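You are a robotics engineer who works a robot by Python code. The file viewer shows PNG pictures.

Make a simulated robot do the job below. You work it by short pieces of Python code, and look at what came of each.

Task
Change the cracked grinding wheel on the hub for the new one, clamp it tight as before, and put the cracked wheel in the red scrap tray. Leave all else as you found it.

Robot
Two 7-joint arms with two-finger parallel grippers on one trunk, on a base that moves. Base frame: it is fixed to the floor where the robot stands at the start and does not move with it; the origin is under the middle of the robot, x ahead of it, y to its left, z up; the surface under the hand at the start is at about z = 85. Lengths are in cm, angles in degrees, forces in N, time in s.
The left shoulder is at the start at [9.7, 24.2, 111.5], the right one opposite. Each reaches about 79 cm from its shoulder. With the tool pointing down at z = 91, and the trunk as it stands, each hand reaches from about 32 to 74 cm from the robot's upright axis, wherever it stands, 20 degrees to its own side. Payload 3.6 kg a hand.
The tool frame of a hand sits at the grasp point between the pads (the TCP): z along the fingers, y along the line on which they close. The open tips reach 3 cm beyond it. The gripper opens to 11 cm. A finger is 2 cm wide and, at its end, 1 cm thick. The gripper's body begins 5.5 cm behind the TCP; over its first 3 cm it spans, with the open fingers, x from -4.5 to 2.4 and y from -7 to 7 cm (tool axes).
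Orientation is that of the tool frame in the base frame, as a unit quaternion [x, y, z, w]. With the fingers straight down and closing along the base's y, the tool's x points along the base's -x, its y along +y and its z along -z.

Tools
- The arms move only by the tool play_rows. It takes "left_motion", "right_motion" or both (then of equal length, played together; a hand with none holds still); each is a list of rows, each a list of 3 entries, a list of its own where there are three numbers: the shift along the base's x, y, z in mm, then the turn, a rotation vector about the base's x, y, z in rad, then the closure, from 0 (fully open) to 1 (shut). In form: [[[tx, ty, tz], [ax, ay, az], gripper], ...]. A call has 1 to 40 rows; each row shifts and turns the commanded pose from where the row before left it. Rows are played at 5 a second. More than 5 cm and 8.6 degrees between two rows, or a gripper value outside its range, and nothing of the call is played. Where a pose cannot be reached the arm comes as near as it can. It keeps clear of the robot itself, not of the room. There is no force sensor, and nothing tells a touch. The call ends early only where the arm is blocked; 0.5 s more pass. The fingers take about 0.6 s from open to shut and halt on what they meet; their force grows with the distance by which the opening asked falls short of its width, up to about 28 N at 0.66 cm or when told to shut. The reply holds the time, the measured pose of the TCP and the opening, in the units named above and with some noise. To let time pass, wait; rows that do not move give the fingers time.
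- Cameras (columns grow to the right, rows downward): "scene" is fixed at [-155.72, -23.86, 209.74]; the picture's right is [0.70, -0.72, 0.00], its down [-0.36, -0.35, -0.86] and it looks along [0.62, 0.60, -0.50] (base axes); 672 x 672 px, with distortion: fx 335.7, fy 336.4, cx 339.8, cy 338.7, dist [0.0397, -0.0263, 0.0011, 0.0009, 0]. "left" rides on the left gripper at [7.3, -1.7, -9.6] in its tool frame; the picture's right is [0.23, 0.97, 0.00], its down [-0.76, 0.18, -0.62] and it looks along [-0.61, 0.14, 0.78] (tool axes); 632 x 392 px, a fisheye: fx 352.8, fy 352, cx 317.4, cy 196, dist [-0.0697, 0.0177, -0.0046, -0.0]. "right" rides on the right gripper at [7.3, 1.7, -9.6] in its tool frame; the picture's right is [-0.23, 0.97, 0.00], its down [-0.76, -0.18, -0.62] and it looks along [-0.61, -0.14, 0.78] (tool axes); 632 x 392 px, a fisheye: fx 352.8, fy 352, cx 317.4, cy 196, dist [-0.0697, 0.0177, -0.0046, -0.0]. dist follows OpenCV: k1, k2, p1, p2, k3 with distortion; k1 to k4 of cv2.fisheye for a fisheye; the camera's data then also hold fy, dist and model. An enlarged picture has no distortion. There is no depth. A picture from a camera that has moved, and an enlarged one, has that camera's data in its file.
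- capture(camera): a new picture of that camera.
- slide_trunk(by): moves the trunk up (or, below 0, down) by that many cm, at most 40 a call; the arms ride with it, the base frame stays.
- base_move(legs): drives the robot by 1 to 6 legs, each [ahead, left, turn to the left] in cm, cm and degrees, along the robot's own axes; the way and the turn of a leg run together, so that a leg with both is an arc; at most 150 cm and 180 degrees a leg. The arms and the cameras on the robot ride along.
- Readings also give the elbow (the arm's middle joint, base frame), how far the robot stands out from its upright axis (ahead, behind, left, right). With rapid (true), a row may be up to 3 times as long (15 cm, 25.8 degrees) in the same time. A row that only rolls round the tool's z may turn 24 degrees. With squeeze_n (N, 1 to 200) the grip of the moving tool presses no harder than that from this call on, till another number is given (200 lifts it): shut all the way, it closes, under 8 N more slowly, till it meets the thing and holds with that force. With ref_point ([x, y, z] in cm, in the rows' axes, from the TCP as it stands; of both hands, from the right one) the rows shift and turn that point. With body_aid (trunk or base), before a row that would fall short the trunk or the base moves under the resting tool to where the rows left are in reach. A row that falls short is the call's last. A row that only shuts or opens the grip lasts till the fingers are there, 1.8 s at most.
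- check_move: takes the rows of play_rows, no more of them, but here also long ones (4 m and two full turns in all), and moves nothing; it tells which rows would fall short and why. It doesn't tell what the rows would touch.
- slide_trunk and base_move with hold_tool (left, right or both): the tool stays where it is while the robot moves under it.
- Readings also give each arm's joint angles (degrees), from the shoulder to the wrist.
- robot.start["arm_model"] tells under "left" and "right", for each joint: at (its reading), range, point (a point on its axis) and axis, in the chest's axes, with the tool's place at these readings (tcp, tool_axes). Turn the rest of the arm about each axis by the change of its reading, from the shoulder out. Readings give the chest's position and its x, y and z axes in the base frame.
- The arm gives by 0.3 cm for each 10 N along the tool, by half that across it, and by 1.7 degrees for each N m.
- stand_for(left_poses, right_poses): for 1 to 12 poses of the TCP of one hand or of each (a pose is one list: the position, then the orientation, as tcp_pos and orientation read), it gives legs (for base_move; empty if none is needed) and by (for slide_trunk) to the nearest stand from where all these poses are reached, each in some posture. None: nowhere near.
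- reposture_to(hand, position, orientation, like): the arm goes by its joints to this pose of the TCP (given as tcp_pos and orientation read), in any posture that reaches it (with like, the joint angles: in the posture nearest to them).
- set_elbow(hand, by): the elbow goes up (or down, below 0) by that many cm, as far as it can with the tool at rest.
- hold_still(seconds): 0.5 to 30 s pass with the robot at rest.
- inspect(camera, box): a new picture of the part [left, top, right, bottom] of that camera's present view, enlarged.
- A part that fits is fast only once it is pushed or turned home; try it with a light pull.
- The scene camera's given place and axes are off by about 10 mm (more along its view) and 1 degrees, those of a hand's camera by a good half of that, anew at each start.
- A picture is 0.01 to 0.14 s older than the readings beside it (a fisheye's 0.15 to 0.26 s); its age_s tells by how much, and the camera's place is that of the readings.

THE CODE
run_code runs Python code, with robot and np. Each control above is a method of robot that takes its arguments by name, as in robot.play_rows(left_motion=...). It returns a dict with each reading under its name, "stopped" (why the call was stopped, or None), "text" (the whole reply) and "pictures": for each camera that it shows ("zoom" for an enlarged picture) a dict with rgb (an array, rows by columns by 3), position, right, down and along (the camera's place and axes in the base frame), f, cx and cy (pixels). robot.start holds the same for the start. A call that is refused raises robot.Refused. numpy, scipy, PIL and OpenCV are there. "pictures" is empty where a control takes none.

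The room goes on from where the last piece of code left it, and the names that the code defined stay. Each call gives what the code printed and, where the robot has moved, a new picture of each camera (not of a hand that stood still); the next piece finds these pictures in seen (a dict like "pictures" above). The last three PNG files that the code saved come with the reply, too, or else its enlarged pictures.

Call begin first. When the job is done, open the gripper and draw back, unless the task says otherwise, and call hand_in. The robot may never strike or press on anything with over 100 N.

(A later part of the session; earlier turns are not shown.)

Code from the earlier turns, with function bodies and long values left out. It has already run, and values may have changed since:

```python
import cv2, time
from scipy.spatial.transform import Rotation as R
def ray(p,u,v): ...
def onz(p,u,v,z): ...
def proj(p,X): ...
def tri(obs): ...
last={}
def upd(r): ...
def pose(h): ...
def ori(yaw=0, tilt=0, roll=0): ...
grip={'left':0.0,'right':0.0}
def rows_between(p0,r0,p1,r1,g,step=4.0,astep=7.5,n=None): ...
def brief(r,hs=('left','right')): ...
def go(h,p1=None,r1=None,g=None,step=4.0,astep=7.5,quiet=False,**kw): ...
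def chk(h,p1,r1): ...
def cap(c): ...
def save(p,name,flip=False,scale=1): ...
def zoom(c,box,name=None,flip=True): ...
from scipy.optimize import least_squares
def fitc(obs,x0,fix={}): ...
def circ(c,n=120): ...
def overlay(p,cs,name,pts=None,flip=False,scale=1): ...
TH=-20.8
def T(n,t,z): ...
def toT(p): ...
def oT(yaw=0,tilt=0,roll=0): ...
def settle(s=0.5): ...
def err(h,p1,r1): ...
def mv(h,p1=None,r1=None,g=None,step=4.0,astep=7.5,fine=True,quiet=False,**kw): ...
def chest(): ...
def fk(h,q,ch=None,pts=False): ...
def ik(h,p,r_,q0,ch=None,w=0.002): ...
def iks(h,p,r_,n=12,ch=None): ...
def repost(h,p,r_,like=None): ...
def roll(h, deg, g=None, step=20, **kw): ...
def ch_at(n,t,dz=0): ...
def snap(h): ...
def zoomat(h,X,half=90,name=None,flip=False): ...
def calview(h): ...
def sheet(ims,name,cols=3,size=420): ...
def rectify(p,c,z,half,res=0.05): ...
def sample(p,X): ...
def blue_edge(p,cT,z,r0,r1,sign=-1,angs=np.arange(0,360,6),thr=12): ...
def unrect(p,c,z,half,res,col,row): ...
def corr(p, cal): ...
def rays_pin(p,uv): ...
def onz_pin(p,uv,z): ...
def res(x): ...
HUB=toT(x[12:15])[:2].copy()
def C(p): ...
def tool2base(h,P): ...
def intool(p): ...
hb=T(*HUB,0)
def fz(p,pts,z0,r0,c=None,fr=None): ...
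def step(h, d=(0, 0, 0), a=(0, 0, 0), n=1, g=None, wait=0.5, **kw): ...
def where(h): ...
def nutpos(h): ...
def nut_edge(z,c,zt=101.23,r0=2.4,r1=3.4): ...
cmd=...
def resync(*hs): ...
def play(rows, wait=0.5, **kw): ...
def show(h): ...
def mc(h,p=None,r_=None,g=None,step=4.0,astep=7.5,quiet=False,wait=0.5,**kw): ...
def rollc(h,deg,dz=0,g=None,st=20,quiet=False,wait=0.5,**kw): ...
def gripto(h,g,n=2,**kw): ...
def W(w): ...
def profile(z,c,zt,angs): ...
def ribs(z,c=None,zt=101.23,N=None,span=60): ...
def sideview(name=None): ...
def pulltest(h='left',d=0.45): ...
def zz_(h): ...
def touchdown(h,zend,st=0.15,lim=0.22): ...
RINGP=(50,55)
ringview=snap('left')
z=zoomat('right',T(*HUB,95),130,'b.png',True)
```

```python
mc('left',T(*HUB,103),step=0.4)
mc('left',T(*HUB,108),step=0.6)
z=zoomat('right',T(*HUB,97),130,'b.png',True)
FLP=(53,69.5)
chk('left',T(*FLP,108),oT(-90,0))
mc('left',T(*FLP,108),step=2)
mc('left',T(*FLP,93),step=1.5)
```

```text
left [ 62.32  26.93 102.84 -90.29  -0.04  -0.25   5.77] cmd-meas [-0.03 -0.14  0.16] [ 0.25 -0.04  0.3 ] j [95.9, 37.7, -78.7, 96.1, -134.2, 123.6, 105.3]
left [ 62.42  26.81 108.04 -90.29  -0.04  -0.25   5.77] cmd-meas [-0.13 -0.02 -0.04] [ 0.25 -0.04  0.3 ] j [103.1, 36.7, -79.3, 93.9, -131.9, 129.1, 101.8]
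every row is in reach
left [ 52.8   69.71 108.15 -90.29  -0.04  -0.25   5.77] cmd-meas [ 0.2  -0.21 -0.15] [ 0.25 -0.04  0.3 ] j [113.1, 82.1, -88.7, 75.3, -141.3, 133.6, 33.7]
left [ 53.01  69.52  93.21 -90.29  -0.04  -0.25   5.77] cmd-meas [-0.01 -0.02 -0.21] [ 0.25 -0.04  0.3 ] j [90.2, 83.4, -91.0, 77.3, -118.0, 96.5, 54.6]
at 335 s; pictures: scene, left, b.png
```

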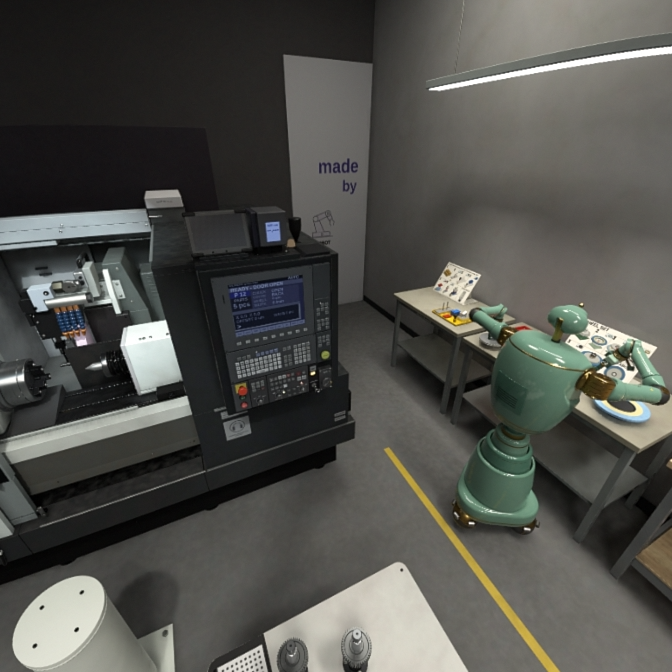

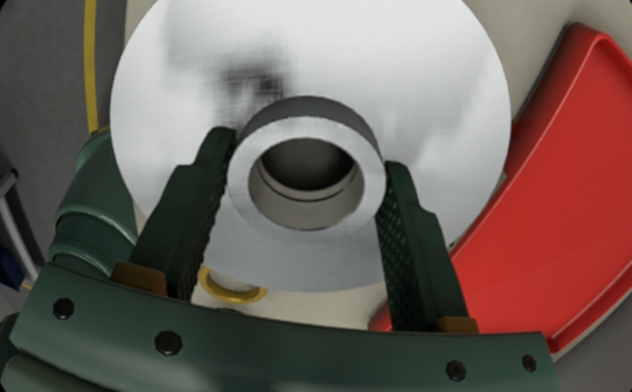

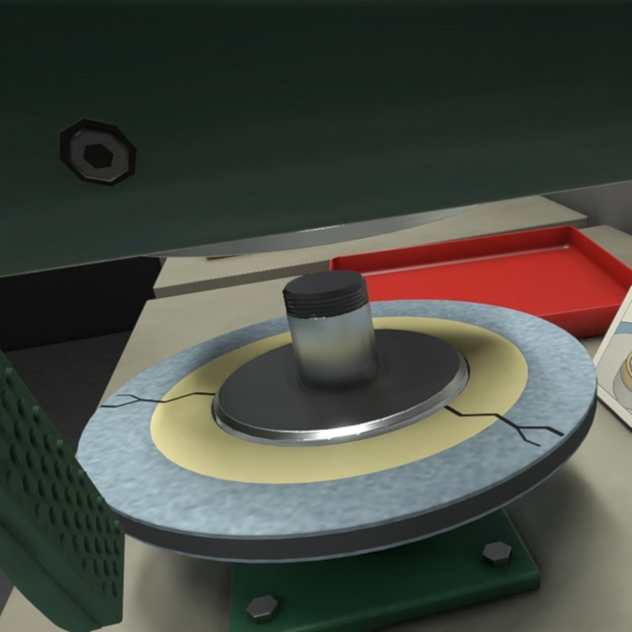

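```python
mc('left',T(*FLP,90.1),step=0.6)
touchdown('left',88.6,st=0.15,lim=0.35)
```

```text
left [ 52.8   69.44  90.23 -90.29  -0.04  -0.25   5.77] cmd-meas [ 0.2   0.06 -0.13] [ 0.25 -0.04  0.3 ] j [86.3, 82.6, -91.7, 76.4, -114.9, 90.6, 56.9]
[(89.95, 90.27, 0.05), (89.8, 90.09, 0.02), (89.65, 89.92, 0.0), (89.5, 89.73, -0.04), (89.35, 89.64, 0.02), (89.2, 89.53, 0.06), (89.05, 89.49, 0.17), (88.9, 89.49, 0.32), (88.75, 89.49, 0.47)]
at 346 s; pictures: scene, left
```

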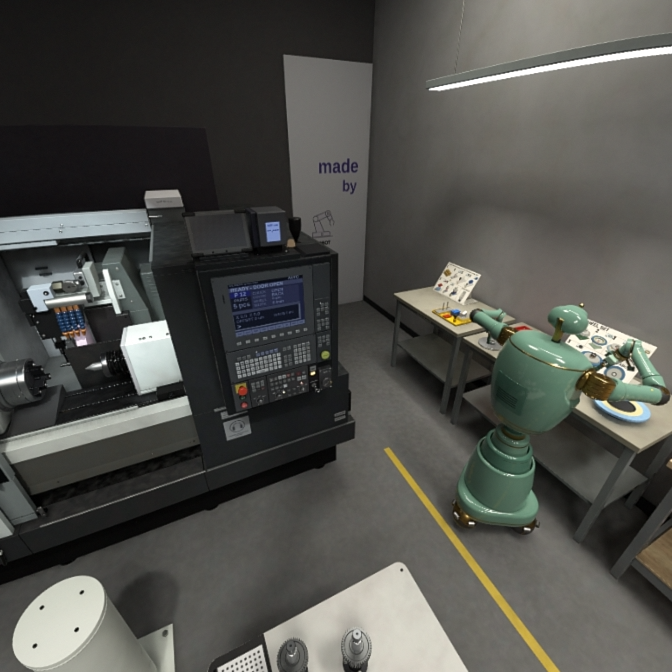

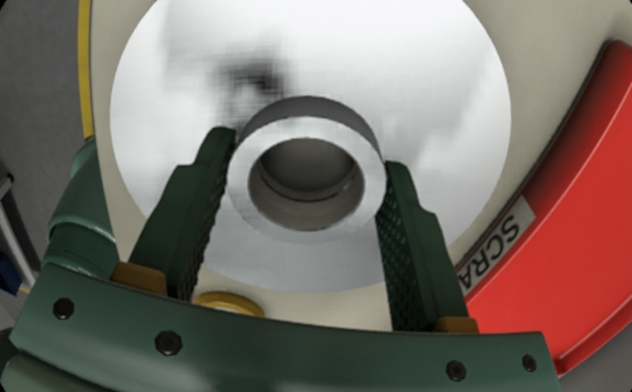

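```python
mc('left',T(*FLP,89.25),quiet=True)
gripto('left',W(8))
mc('left',T(*FLP,96),step=2)
flview=snap('left')
mc('left',T(*FLP,106))
cmd['left'][0]=cmd['left'][0]+[0,0,0.15]
mc('left',T(62,58,112),oT(-20,-10),g=0)
trayA=snap('left'); trayAz=zoomat('left',T(79.5,63.7,86),190,'a.png')
mc('left',T(62.3,36,108),oT(-90,-10))
hubz=zoomat('left',T(*HUB,94.8),120,'b.png')
save(flview,'c.png')
```

```text
left [ 52.9   69.27  89.45 -90.3    0.03  -0.16   7.99] cmd-meas [ 0.1   0.23 -0.2 ] [0.16 0.03 0.3 ] j [84.9, 82.4, -91.7, 76.2, -113.9, 88.7, 57.5]
left [ 52.91  69.63  96.36 -90.3    0.12  -0.22   7.99] cmd-meas [ 0.09 -0.13 -0.36] [0.22 0.12 0.3 ] j [92.1, 84.2, -87.3, 78.0, -122.3, 103.9, 51.3]
left [ 53.07  69.45 106.22 -90.3    0.03  -0.16   7.99] cmd-meas [-0.07  0.05 -0.22] [0.16 0.03 0.3 ] j [104.0, 82.8, -81.9, 76.6, -138.9, 129.4, 37.0]
left [ 61.94  57.93 112.06 -20.46  -9.03   3.52  10.99] cmd-meas [ 0.06  0.07 -0.06] [-0.04  0.29  0.49] j [121.9, 57.1, -103.9, 65.1, -139.0, 141.9, 111.1]
left [ 62.29  35.94 108.34 -90.37   0.19   9.88  10.99] cmd-meas [ 0.01  0.06 -0.34] [0.07 0.12 0.4 ] j [119.2, 44.8, -100.5, 95.7, -125.7, 124.5, 95.6]
at 359 s; pictures: scene, left, a.png, b.png, c.png
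```

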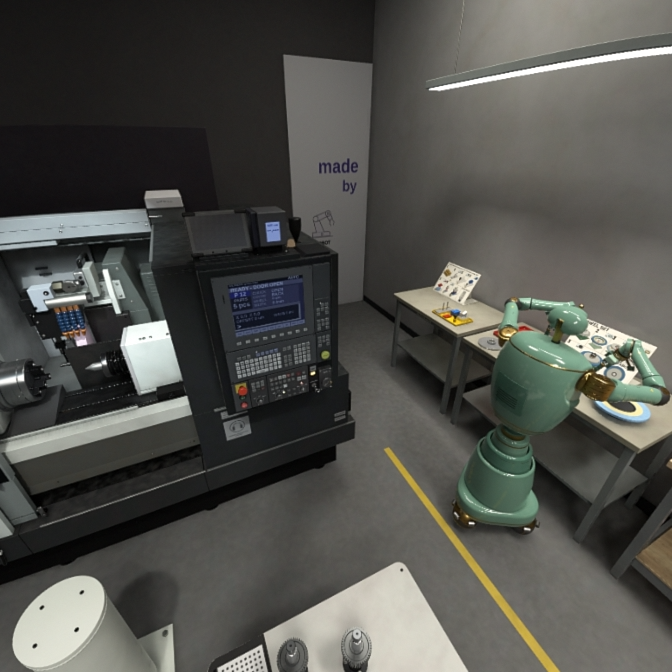

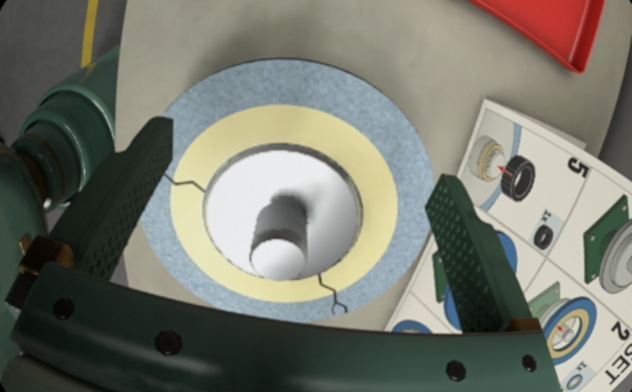

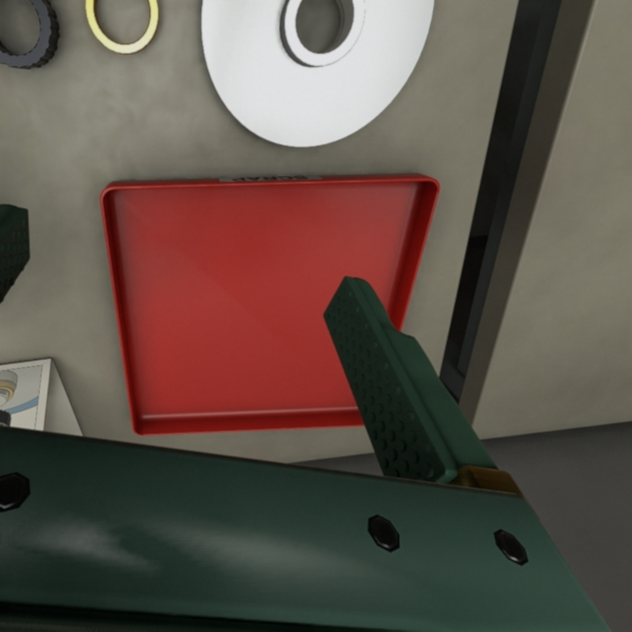

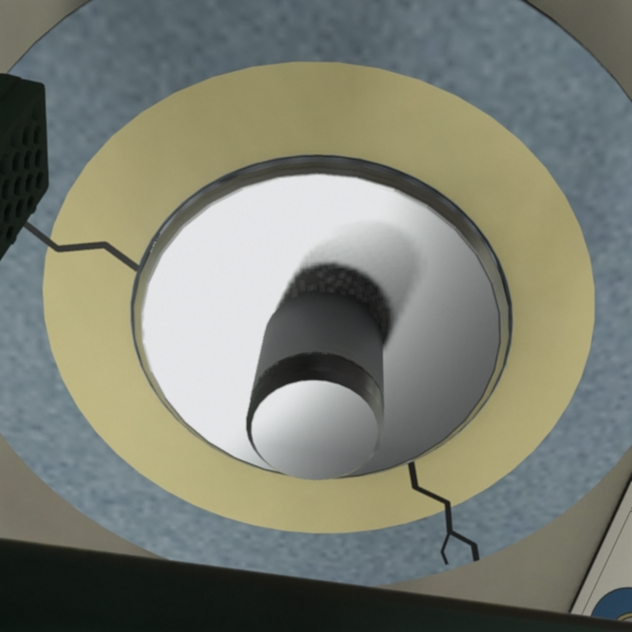

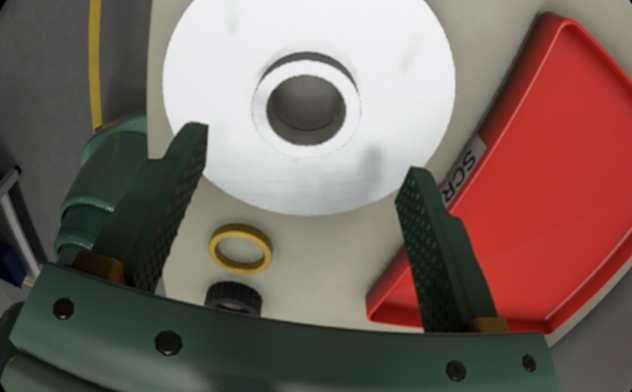

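```python
def fT(f): return np.r_[toT([f[0][0],f[0][1],f[0][2]]),f[0][3],f[1]]
q=C(hubz)
print('bore',fT(fitc([(q,[(131,305),(150,240),(210,182),(320,154),(420,180),(490,245),(513,320),(495,400),(420,460),(200,441),(150,380)])],[*hb[:2],94.85,6.3],{'z':94.85})))
print('seat top',fT(fitc([(q,[(142,315),(160,255),(220,197),(320,174),(410,194),(475,250),(500,325),(480,402),(420,456),(200,436),(158,385)])],[*hb[:2],95.1,6],{'z':95.2})))
print('blotter',fT(fitc([(q,[(43,285),(85,175),(190,88),(320,61),(450,92),(555,185),(595,305),(560,425),(450,508),(320,533),(170,493),(75,400)])],[*hb[:2],94.85,9],{'z':94.85})))
print('spindle top',fT(fitc([(q,[(251,430),(270,395),(315,380),(360,395),(378,430),(360,465),(315,479),(270,465)])],[*hb[:2],100,2],{'z':100})))
q=C(trayAz)
for zt in (87.3,87.6,88): print(zt,[np.round(toT(onz(q,*uv,zt))[:2],1) for uv in [(99,182),(442,174),(133,435),(360,426)]])
print('floor',[np.round(toT(onz(q,*uv,85.3))[:2],1) for uv in [(140,418),(355,410),(117,196),(422,186)]])
print(tri([(q,99,182),(C(flview),366,322)]))
print('board corner',toT(onz(q,51,358,85)),toT(onz(q,82,435,85)))
mc('right',T(60,-12,108),oT(-270,0))
mc('right',T(62,-20,108),oT(-270,-10))
nwz=zoomat('right',T(62,-11,89),190,'a.png')
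```

```text
bore [62.44 26.64 94.85  6.58  0.06]
seat top [62.41 26.62 95.2   6.11  0.03]
blotter [62.45 26.65 94.85  9.39  0.06]
spindle top [ 62.39  26.61 100.     1.83   0.02]
87.3 [array([61.9, 50.4]), array([65.4, 80.6]), array([92.7, 46.8]), array([96. , 75.4])]
87.6 [array([61.9, 50.4]), array([65.3, 80.4]), array([92.3, 46.9]), array([95.7, 75.3])]
88 [array([61.8, 50.5]), array([65.2, 80.1]), array([91.9, 47. ]), array([95.2, 75.1])]
floor [array([91.9, 47.6]), array([95.3, 75.5]), array([63.8, 51.2]), array([66.8, 80.1])]
(array([75.99, 25.41, 88.57]), [np.float64(0.29898704641454066), np.float64(0.29898704641453816)])
board corner [81.11 39.27 85.  ] [93.92 39.37 85.  ]
right [ 59.78 -11.91 108.03  90.18  -0.09   0.06  11.01] cmd-meas [ 0.22 -0.09 -0.03] [-0.07 -0.09 -0.18] j [104.2, 42.5, -79.3, 100.7, -130.1, 129.5, 102.2]
right [ 61.91 -19.88 107.95  90.34   0.13  -9.92  11.01] cmd-meas [ 0.09 -0.12  0.05] [-0.03  0.07 -0.36] j [111.9, 46.8, -91.0, 95.5, -135.8, 132.5, 88.5]
at 363 s; pictures: scene, right, a.png
```

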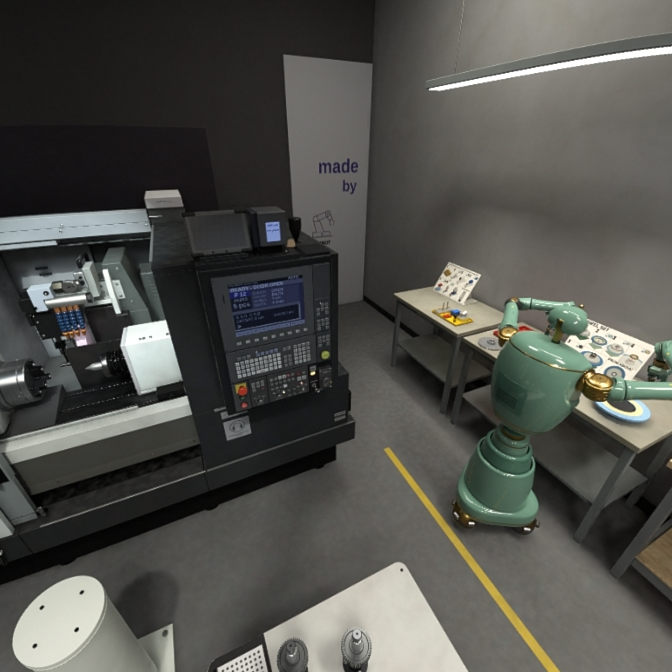

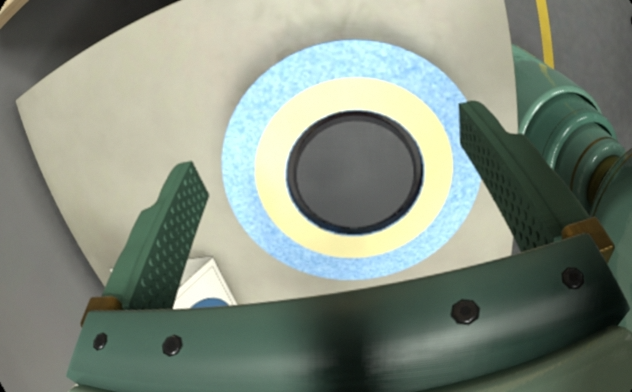

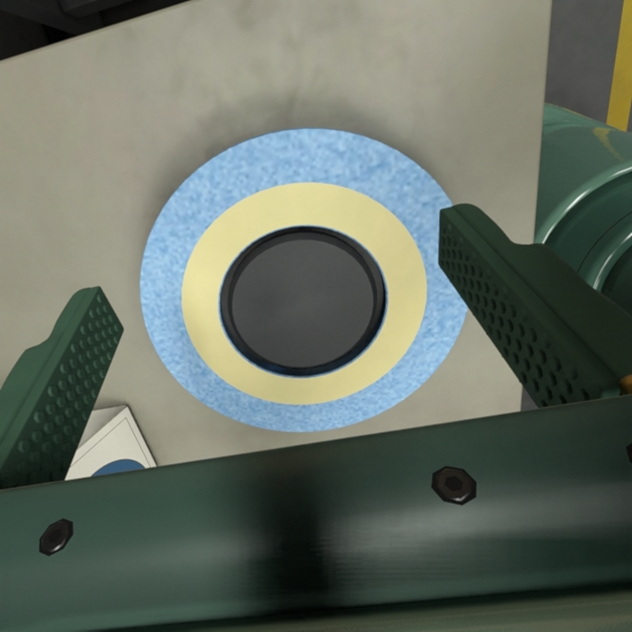

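```python
nwv=[nwz]
mc('right',T(55,-18,103),oT(-310,5))
nwv.append(zoomat('right',T(62,-11,89),190))
mc('right',T(66,-18,104),oT(-230,0))
nwv.append(zoomat('right',T(62,-11,89),190))
chk('right',T(62,-30,96),oT(-270,30))
mc('right',T(62,-30,96),oT(-270,30))
nwside=zoomat('right',T(62,-11,88),170,'b.png',True)
sheet(nwv,'a.png',3,500)
```

```text
right [ 55.06 -17.88 102.96  50.27   3.25   3.73  11.01] cmd-meas [-0.06 -0.12  0.04] [ 0.11  0.06 -0.26] j [88.2, 59.1, -67.8, 117.3, -132.5, 122.9, 143.6]
right [ 65.81 -17.67 103.92 130.34   0.06   0.22  11.01] cmd-meas [ 0.19 -0.33  0.08] [-0.22  0.06 -0.34] j [104.3, 43.5, -87.7, 85.5, -126.4, 118.4, 51.7]
every row is in reach
right [ 62.12 -29.47  95.78  90.5   -0.19  28.56  11.01] cmd-meas [-0.12 -0.53  0.22] [ 0.1   0.05 -0.47] j [78.9, 64.3, -69.9, 78.4, -100.9, 101.5, 68.8]
at 371 s; pictures: scene, right, b.png, a.png
```

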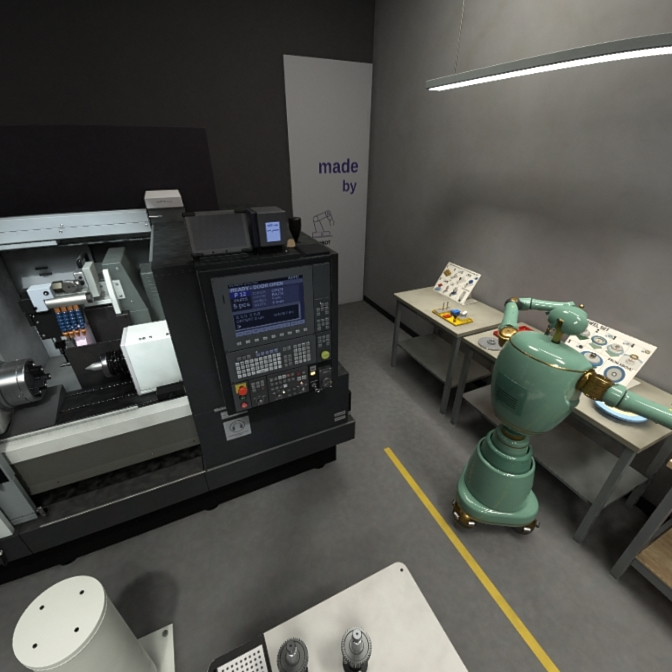

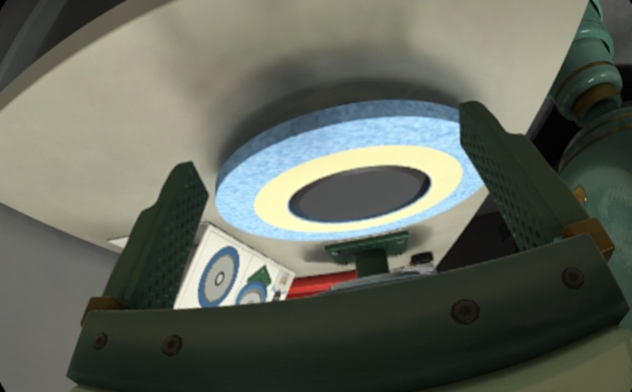

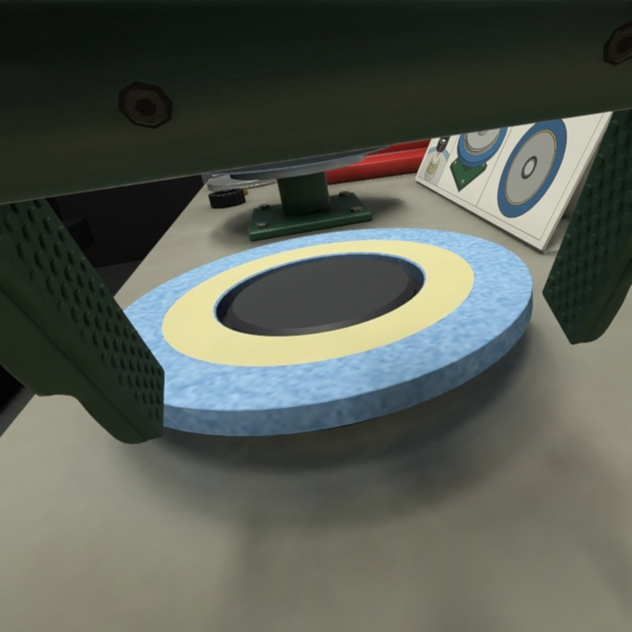

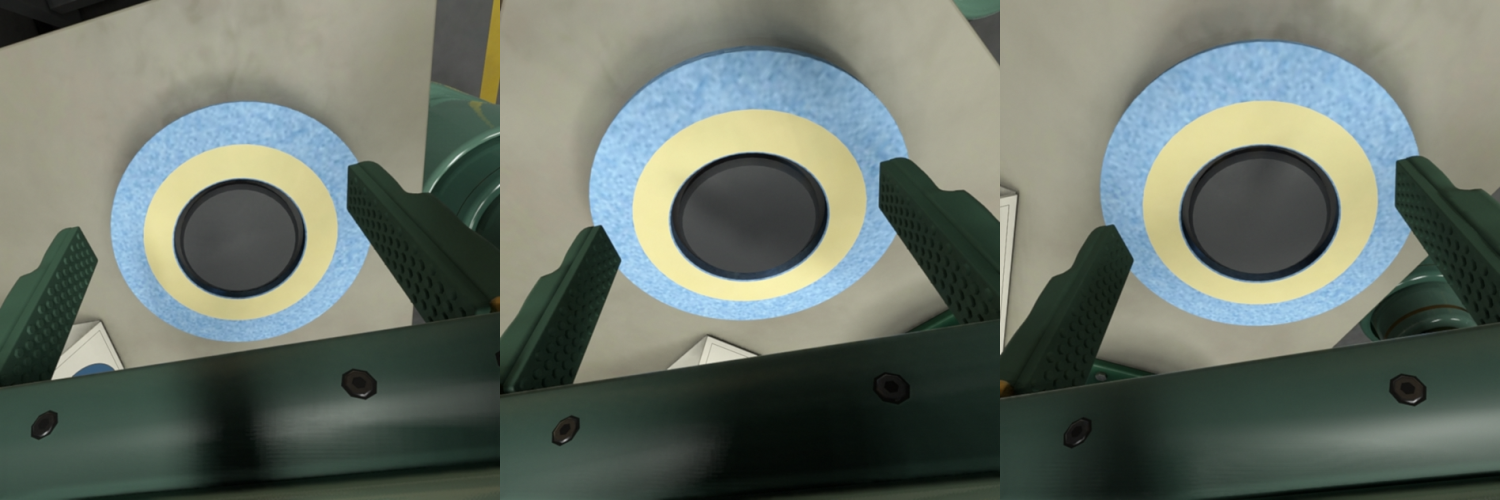

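```python
mc('right',T(62,-22,106),oT(-270,0))
def fit_blot(vs,c0,z0,r0=9.35,fixr=None,w=1.2):
    c=np.array([*T(*c0,0)[:2],z0,r0])
    for it in range(2):
        cT=toT([c[0],c[1],0])[:2]
        ob=[(C(v),blue_edge(C(v),cT,c[2],r0-w,r0+w,sign=1,thr=10)) for v in vs]
        def rs_(k):
            return np.concatenate([np.hypot(*(onz_pin(p,e,k[2])[:,:2]-k[:2]).T)-(k[3] if fixr is None else fixr) for p,e in ob if len(e)]+[[1e-3*(k[3]-r0)]])
        f=least_squares(rs_,c,loss='soft_l1',f_scale=0.05); c=f.x
    return np.r_[toT([c[0],c[1],c[2]]),c[3],np.median(abs(f.fun)),sum(len(e) for p,e in ob)]
print(fit_blot(nwv,(62,-11),89.3)); print(fit_blot(nwv+[nwside],(62,-11),89.3))
print('old',fit_blot([hubz],HUB,94.85,fixr=9.35))
nf=fit_blot(nwv+[nwside],(62,-11),89.3); NEW=nf[:2]; nb=T(*NEW,0)
def fl_(pts): return [(631-u,631-v) for u,v in pts]
print('top',fz(nwside,fl_([(170,406),(220,410),(300,404),(400,382),(480,346),(525,308),(533,280),(500,245),(440,230),(350,228),(250,241),(180,270),(130,303)]),89,12.5,c=nb))
print('bot',fz(nwside,fl_([(170,430),(220,435),(300,432),(400,410),(480,371),(520,337)]),88,12.5,c=nb,fr=12.5))
print('outer',fitc([(C(v),blue_edge(C(v),NEW,nf[2],11.5,13.5)) for v in (nwv[0],nwv[2])],[nb[0],nb[1],nf[2],12.5],{'z':nf[2]}))
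```

```text
right [ 61.68 -21.73 105.78  90.28   0.19  -0.13  11.01] cmd-meas [ 0.32 -0.27  0.22] [ 0.13  0.19 -0.28] j [103.2, 53.3, -82.3, 96.1, -130.6, 125.5, 88.4]
[ 61.54 -11.25  89.41   9.34   0.03 180.  ]
[ 61.53 -11.29  89.5    9.31   0.03 237.  ]
old [62.37 26.74 94.94  9.35  0.   57.  ]
top (array([ 53.51, -32.4 ,  89.7 ,  12.68]), np.float64(0.476))
bot (array([ 53.51, -32.4 ,  88.19,  12.5 ]), np.float64(0.072))
outer (array([ 53.51, -32.47,  89.5 ,  12.49]), np.float64(0.064))
at 373 s; pictures: scene, right
```

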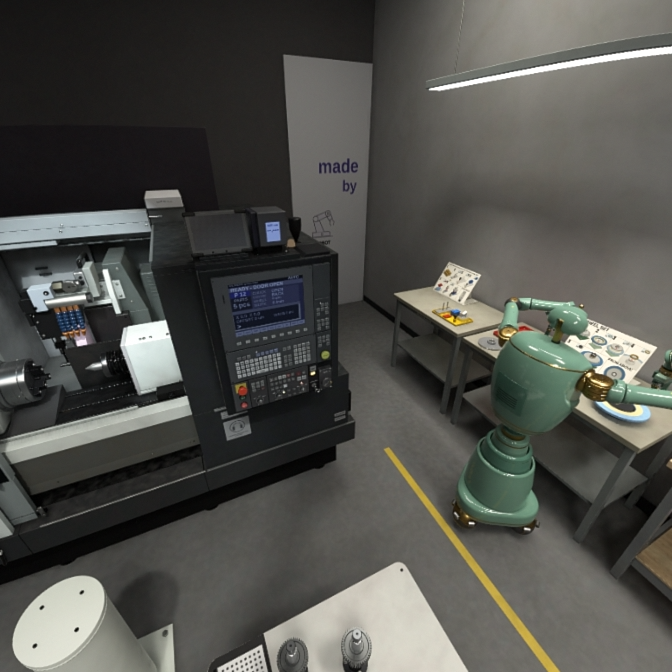

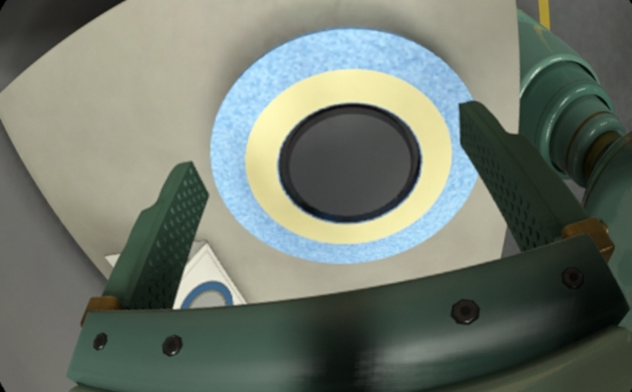

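```python
TIP=2.7
def pair(c,zb,w=9,al=8,s=0.7,extra=0,ang=0):
    rho=np.sqrt(12.5**2-(w/2)**2); a=np.radians(al)
    d=rho+np.cos(a)+(TIP-s)*np.sin(a)+extra; z=zb-np.sin(a)+(TIP-s)*np.cos(a)
    u=np.array([-np.sin(np.radians(ang)),np.cos(np.radians(ang))])
    return {'left':(T(*(np.array(c)+d*u),z),oT(-90+ang,al)),'right':(T(*(np.array(c)-d*u),z),oT(-270+ang,al))}
TRAY=np.array([78.3,63.7])
for st,c,zb,ang in [((13,26.8),HUB,93.6,0),((13,26.8),HUB,103,0),((17,64),TRAY,85.3,-6.5),((17,64),TRAY,95,-6.5),((17,64),TRAY,103,-6.5),((19,64),TRAY,85.3,-6.5),((10.5,9),NEW,88.1,0),((10.5,9),NEW,103,0),((10.5,9),HUB,103,0),((10.5,9),HUB,93.6,0)]:
    ch=ch_at(*st); P_=pair(c,zb,ang=ang); print(st,c,zb)
    for h in P_:
        q,e=ik(h,*P_[h],last[h+'_joint angles'],ch); print('   ',h,np.round(q),round(e,2),np.round(toT(fk(h,q,ch,True)[2][3])))
r=robot.inspect(camera='scene',box=[470,300,620,450])
```

```text
(13, 26.8) [62.29 26.8 ] 93.6
    left [  92.   38.  -86.  102. -123.  100.  124.] 0.0 [ 48.  67. 114.]
    right [  83.   34.  -74.  101. -135.  112.  118.] 0.0 [ 47. -13. 110.]
(13, 26.8) [62.29 26.8 ] 103
    left [ 103.   37.  -84.  102. -118.  110.  120.] 0.0 [ 48.  67. 119.]
    right [  94.   34.  -72.  100. -130.  122.  114.] 0.0 [ 48. -13. 116.]
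(17, 64) [78.3 63.7] 85.3
    left [  87.   16.  -89.   50. -118.   92.   90.] 0.0 [ 55.  93. 111.]
    right [  79.   21.  -76.   65. -135.   99.  108.] 0.0 [ 53.  31. 108.]
(17, 64) [78.3 63.7] 95
    left [  97.   18.  -89.   56. -117.  102.   89.] 0.0 [ 56.  95. 116.]
    right [  89.   23.  -76.   70. -133.  110.  106.] 0.0 [ 54.  30. 113.]
(17, 64) [78.3 63.7] 103
    left [ 105.   18.  -89.   55. -116.  111.   85.] 0.0 [ 56.  94. 121.]
    right [  98.   22.  -76.   69. -131.  118.  103.] 0.0 [ 55.  30. 118.]
(19, 64) [78.3 63.7] 85.3
    left [  86.   20.  -89.   60. -119.   92.   96.] 0.0 [ 57.  96. 111.]
    right [  78.   24.  -76.   73. -136.  100.  112.] 0.0 [ 55.  29. 107.]
(10.5, 9) [ 61.53 -11.29] 88.1
    left [  86.    1.  -87.   71. -131.   97.  130.] 0.0 [ 49.  30. 110.]
    right [  79.   58.  -78.   93. -124.   97.   94.] 0.0 [ 36. -40. 112.]
(10.5, 9) [ 61.53 -11.29] 103
    left [ 102.    1.  -82.   72. -123.  111.  126.] 0.0 [ 50.  30. 119.]
    right [  98.   59.  -78.   94. -124.  120.   85.] 0.0 [ 37. -41. 118.]
(10.5, 9) [62.29 26.8 ] 103
    left [ 109.   57.  -92.   94. -114.  110.   92.] 0.0 [ 38.  57. 121.]
    right [  97.    2.  -74.   72. -135.  119.  119.] 0.0 [ 50. -14. 117.]
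(10.5, 9) [62.29 26.8 ] 93.6
    left [  98.   58.  -94.   95. -114.   96.   98.] 0.0 [ 38.  58. 117.]
    right [  86.    3.  -76.   73. -139.  111.  122.] 0.0 [ 49. -14. 111.]
at 373 s; pictures: 618_zoom.png
```

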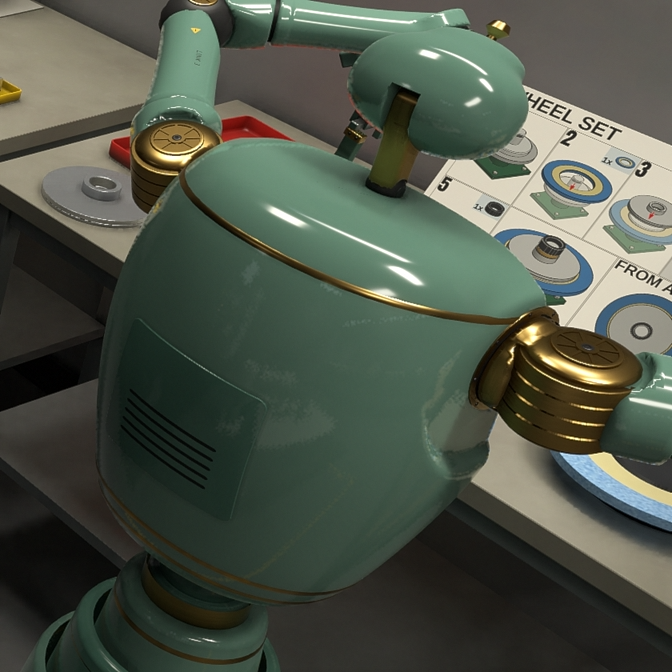

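```python
chk('right',T(42,-24,106),oT(-245,10))
mc('right',T(42,-24,106),oT(-245,10))
pe=snap('right'); q=C(pe)
im=np.ascontiguousarray(cv2.resize(pe['rgb'].astype(np.uint8),None,fx=2,fy=2))
for n,col in [(25,(255,0,0)),(30,(255,255,0)),(35,(0,255,255)),(42.3,(255,0,255))]:
    pts=[T(n,9.2,z) for z in np.arange(20,125,2)]
    for (u,v),z in zip(proj(q,pts),np.arange(20,125,2)):
        cv2.circle(im,(int(u*2),int(v*2)),4 if z in(84,) else 2,col,-1)
save(im,'a.png',True)
```

```text
every row is in reach
right [ 41.66 -23.56 105.73 115.61  -4.24   9.08  11.01] cmd-meas [ 0.34 -0.44  0.27] [-0.1   0.06 -0.59] j [97.6, 86.2, -72.2, 135.6, -109.9, 119.9, 75.3]
at 376 s; pictures: scene, right, a.png
```

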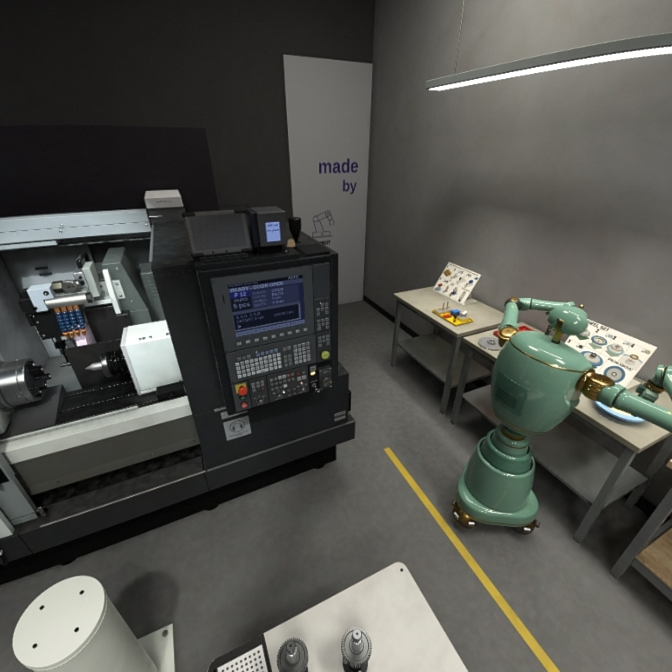

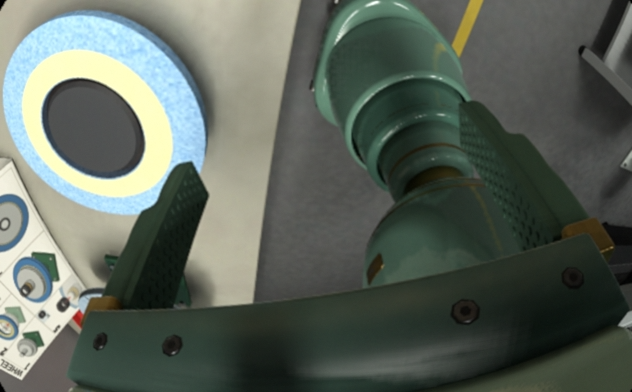

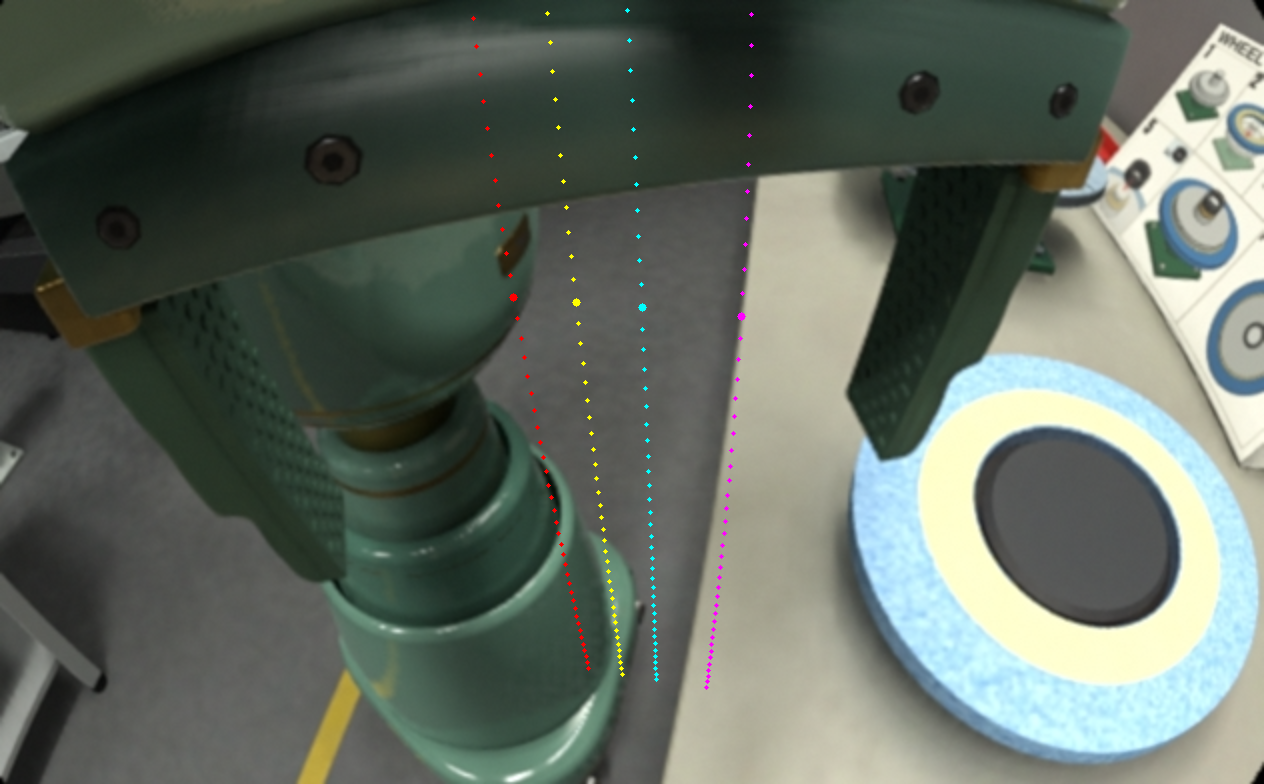

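```python
def baseT(): return np.r_[toT([*last['robot x, y, heading'][:2],0])[:2],last['robot x, y, heading'][2]-TH]
def est(h): return (pose(h)[0]+fk(h,last[h+'_joint angles'])[0])/2
def resync(*hs):
    for h in hs: cmd[h]=[est(h),pose(h)[1]]
def mc2(P_,g=None,step=3.0,astep=6,quiet=False,wait=0.5,**kw):
    n=1
    for h in P_:
        n=max(n,len(rows_between(*cmd[h],*P_[h],0,step,astep)))
    rows={h:rows_between(*cmd[h],*P_[h],grip[h] if g is None else g,n=n) for h in P_}
    r=play(rows,wait,**kw)
    if not quiet:
        for h in P_: show(h)
    return r
def trim(hs=('left','right'),k=4):
    # average the offset between reading and command over a few small moves in free air
    acc={h:[] for h in hs}
    for i in range(k):
        s_=0.4 if i%2==0 else -0.4
        mc2({h:(cmd[h][0]+[0,0,s_],cmd[h][1]) for h in hs},quiet=True)
        for h in hs: acc[h].append(np.r_[pose(h)[0]-cmd[h][0],(pose(h)[1]*cmd[h][1].inv()).as_rotvec()])
    for h in hs:
        m=np.mean(acc[h],0); cmd[h]=[cmd[h][0]+m[:3],R.from_rotvec(m[3:])*cmd[h][1]]; print('trim',h,toT(m[:3]),np.degrees(toT(m[3:])))
mc2({'right':(T(60,-8,108),oT(-270,8)),'left':(T(60,30,108),oT(-90,8))},g=W(9))
b=baseT(); r=upd(robot.base_move(legs=[[13-b[0],26.8-b[1],-b[2]]])); settle(1); print(r['stopped'],baseT())
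resync('left','right')
P_=pair(HUB,101,extra=1.2); mc2(P_); trim(); mc2(P_)
```

```text
right [ 59.94  -7.65 107.84  90.47  -0.13   8.11   9.01] cmd-meas [ 0.06 -0.35  0.16] [-0.14 -0.06 -0.48] j [100.4, 39.6, -75.4, 100.0, -123.6, 121.3, 109.4]
left [ 59.72  29.97 108.16 -90.46   0.06  -8.12   8.97] cmd-meas [ 0.28  0.03 -0.16] [0.15 0.12 0.44] j [108.3, 48.2, -85.4, 102.0, -114.5, 114.2, 107.6]
None [13.2  26.67 -0.3 ]
left [ 62.14  41.03 102.84 -90.05   0.16  -8.03   8.97] cmd-meas [ 0.15 -0.1   0.  ] [0.05 0.16 0.02] j [100.6, 39.1, -84.7, 103.0, -118.1, 107.4, 120.0]
right [ 62.39  12.7  102.74  89.79  -0.24   8.09   9.01] cmd-meas [-0.09 -0.04  0.1 ] [-0.12 -0.27  0.18] j [93.7, 37.0, -75.8, 102.0, -126.8, 116.0, 116.2]
trim left [-0.11  0.13  0.06] [-0.05 -0.16 -0.02]
trim right [0.04 0.04 0.  ] [ 0.12  0.27 -0.18]
left [ 62.32  40.92 102.69 -89.92  -0.34  -7.95   8.97] cmd-meas [-0.03  0.01  0.15] [-0.02 -0.35 -0.03] j [100.6, 38.5, -85.0, 102.1, -118.0, 107.7, 119.5]
right [ 62.31  12.7  102.83  90.23   0.08   7.99   9.01] cmd-meas [-0.02 -0.03  0.01] [-0.02  0.11 -0.21] j [93.8, 37.1, -75.9, 102.3, -127.0, 115.8, 115.9]
at 390 s; pictures: scene, right, left
```

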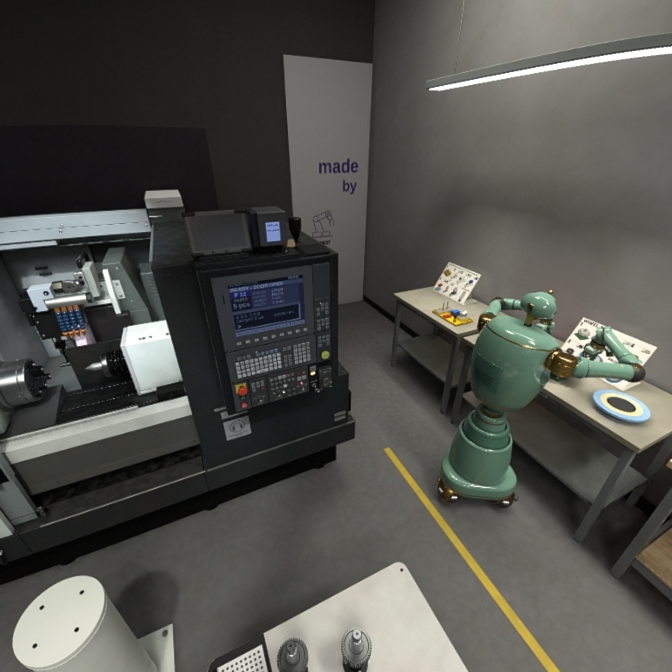

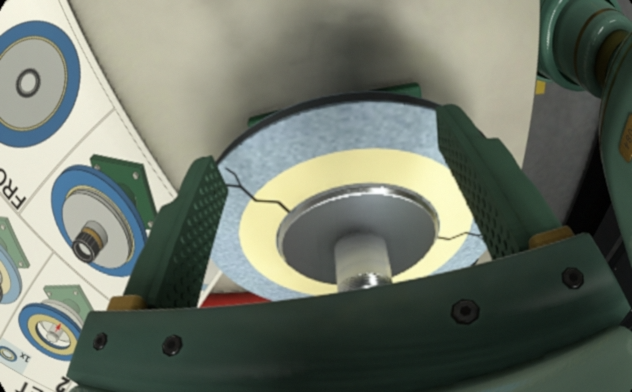

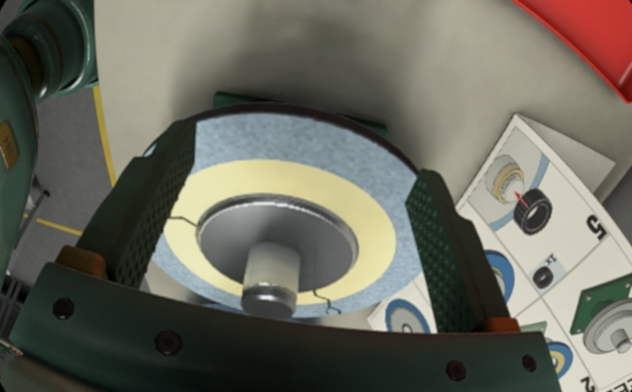

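```python
vl=zoomat('left',T(*HUB,94.9),170); vr=zoomat('right',T(*HUB,94.9),170)
print(fit_blot([vl],HUB,94.9,fixr=9.35)); print(fit_blot([vr],HUB,94.9,fixr=9.35)); print(fit_blot([vl,vr],HUB,94.9))
mc2(pair(HUB,93.6,extra=1.2),step=1.5)
sheet([cap('left'),cap('right')],'a.png',2,700)
```

```text
[62.28 26.8  94.92  9.35  0.01 42.  ]
[62.27 26.88 94.84  9.35  0.   35.  ]
[62.27 26.8  94.91  9.33  0.02 76.  ]
left [ 62.5   41.03  95.49 -89.92  -0.34  -7.95   8.97] cmd-meas [-0.21 -0.1  -0.05] [-0.02 -0.35 -0.03] j [92.0, 38.5, -86.9, 101.7, -122.4, 99.9, 122.1]
right [62.32 12.53 95.51 90.23  0.08  7.99  9.01] cmd-meas [-0.03  0.14 -0.07] [-0.02  0.11 -0.21] j [85.0, 37.4, -77.7, 102.1, -131.1, 107.8, 118.3]
at 391 s; pictures: scene, right, left, a.png
```

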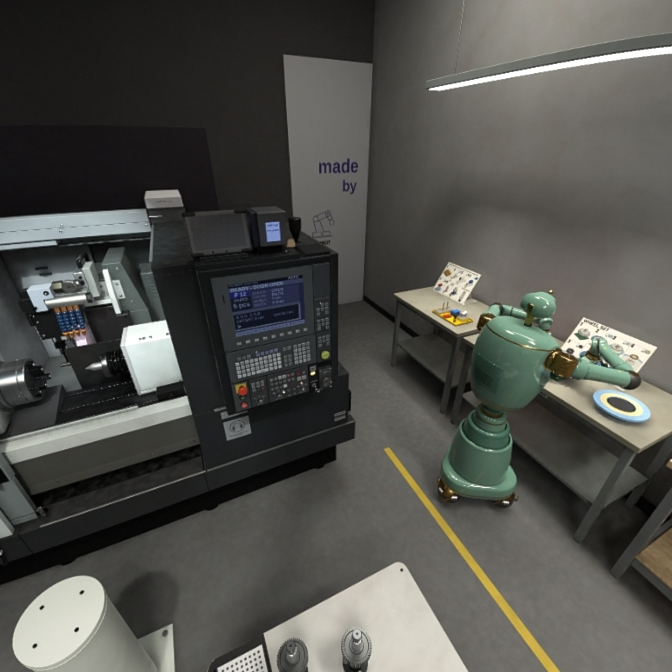

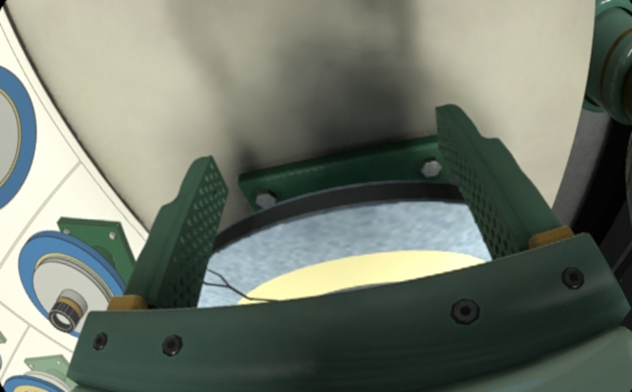

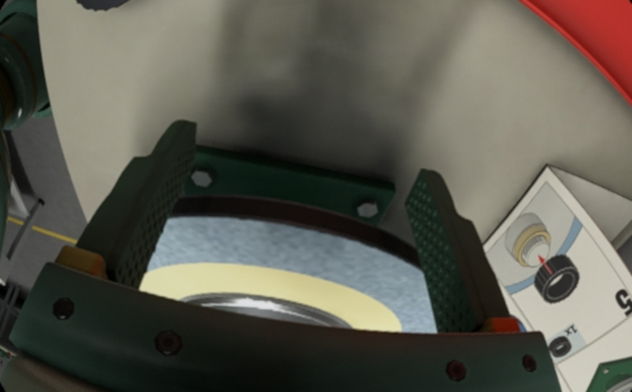

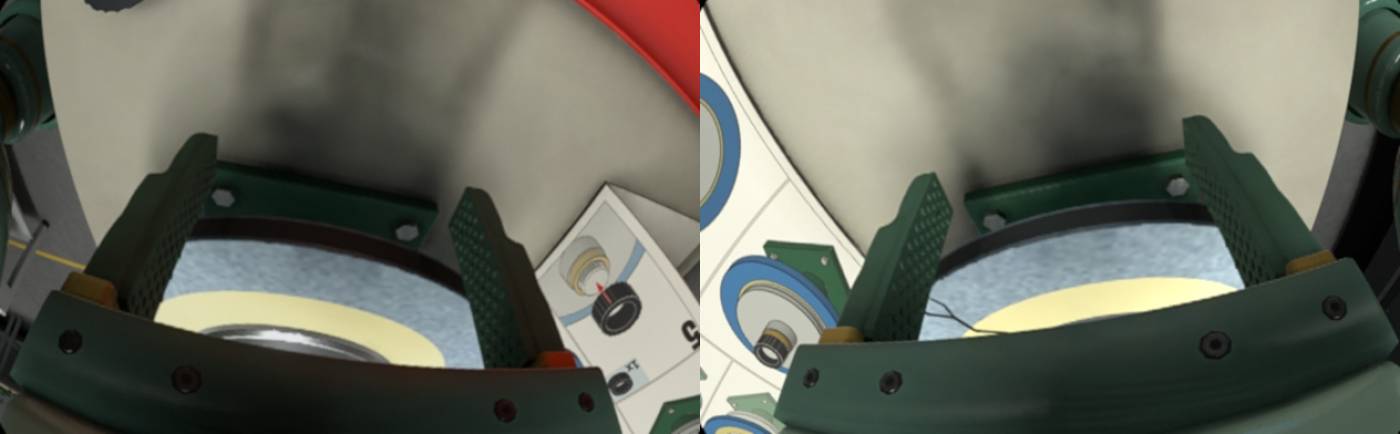

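```python
def st2(tag=''):
    o=[]
    for h in ('left','right'):
        w=where(h); e=toT(est(h)-cmd[h][0]); o.append(f"{h[0]} {toT(est(h))} dev {e} yaw {w[3]:.1f} tl {w[4]:.1f} {w[5]:.1f} w {w[6]:.2f}")
    print(tag,' | '.join(o))
for ex in (0.5,0.3,0.15,0,-0.15,-0.3,-0.45):
    mc2(pair(HUB,93.6,extra=ex),step=0.3,quiet=True); st2(ex)
settle(3); st2('wait')
zl=zoomat('left',tool2base('left',[-1,0,2]),150); zr=zoomat('right',tool2base('right',[-1,0,2]),150); sheet([zl,zr],'a.png',2,632)
```

```text
0.5 l [62.36 40.25 95.7 ] dev [0.07 0.03 0.26] yaw -89.9 tl -0.2 -7.8 w 8.97 | r [62.26 13.3  95.5 ] dev [-0.03 -0.06  0.06] yaw 90.2 tl 0.1 8.0 w 9.01
0.3 l [62.33 40.   95.54] dev [ 0.04 -0.03  0.1 ] yaw -90.1 tl -0.4 -7.8 w 8.97 | r [62.31 13.54 95.51] dev [ 0.02 -0.03  0.07] yaw 90.2 tl 0.1 8.0 w 9.01
0.15 l [62.37 39.88 95.51] dev [0.08 0.01 0.07] yaw -90.1 tl -0.4 -7.8 w 8.97 | r [62.25 13.74 95.48] dev [-0.04  0.02  0.04] yaw 90.2 tl 0.1 8.0 w 9.01
0 l [62.36 39.75 95.55] dev [0.07 0.02 0.11] yaw -90.2 tl -0.5 -7.7 w 8.97 | r [62.23 13.84 95.47] dev [-0.06 -0.02  0.03] yaw 90.3 tl 0.1 7.8 w 9.01
-0.15 l [62.33 39.72 95.53] dev [0.03 0.14 0.09] yaw -90.2 tl -0.5 -7.6 w 9.00 | r [62.26 13.86 95.43] dev [-0.03 -0.16 -0.01] yaw 90.1 tl 0.2 7.6 w 9.02
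-0.3 l [62.33 39.72 95.53] dev [0.04 0.29 0.09] yaw -90.1 tl -0.5 -7.4 w 9.00 | r [62.27 13.89 95.44] dev [-0.02 -0.28  0.  ] yaw 90.1 tl 0.1 7.4 w 9.02
-0.45 l [62.33 39.65 95.51] dev [0.03 0.38 0.07] yaw -90.0 tl -0.6 -7.1 w 9.01 | r [62.25 13.87 95.42] dev [-0.04 -0.45 -0.03] yaw 89.9 tl 0.2 7.3 w 9.02
wait l [62.31 39.66 95.48] dev [0.02 0.39 0.04] yaw -90.0 tl -0.6 -7.1 w 9.01 | r [62.26 13.9  95.42] dev [-0.03 -0.42 -0.02] yaw 89.9 tl 0.2 7.3 w 9.02
at 402 s; pictures: scene, right, left, a.png
```

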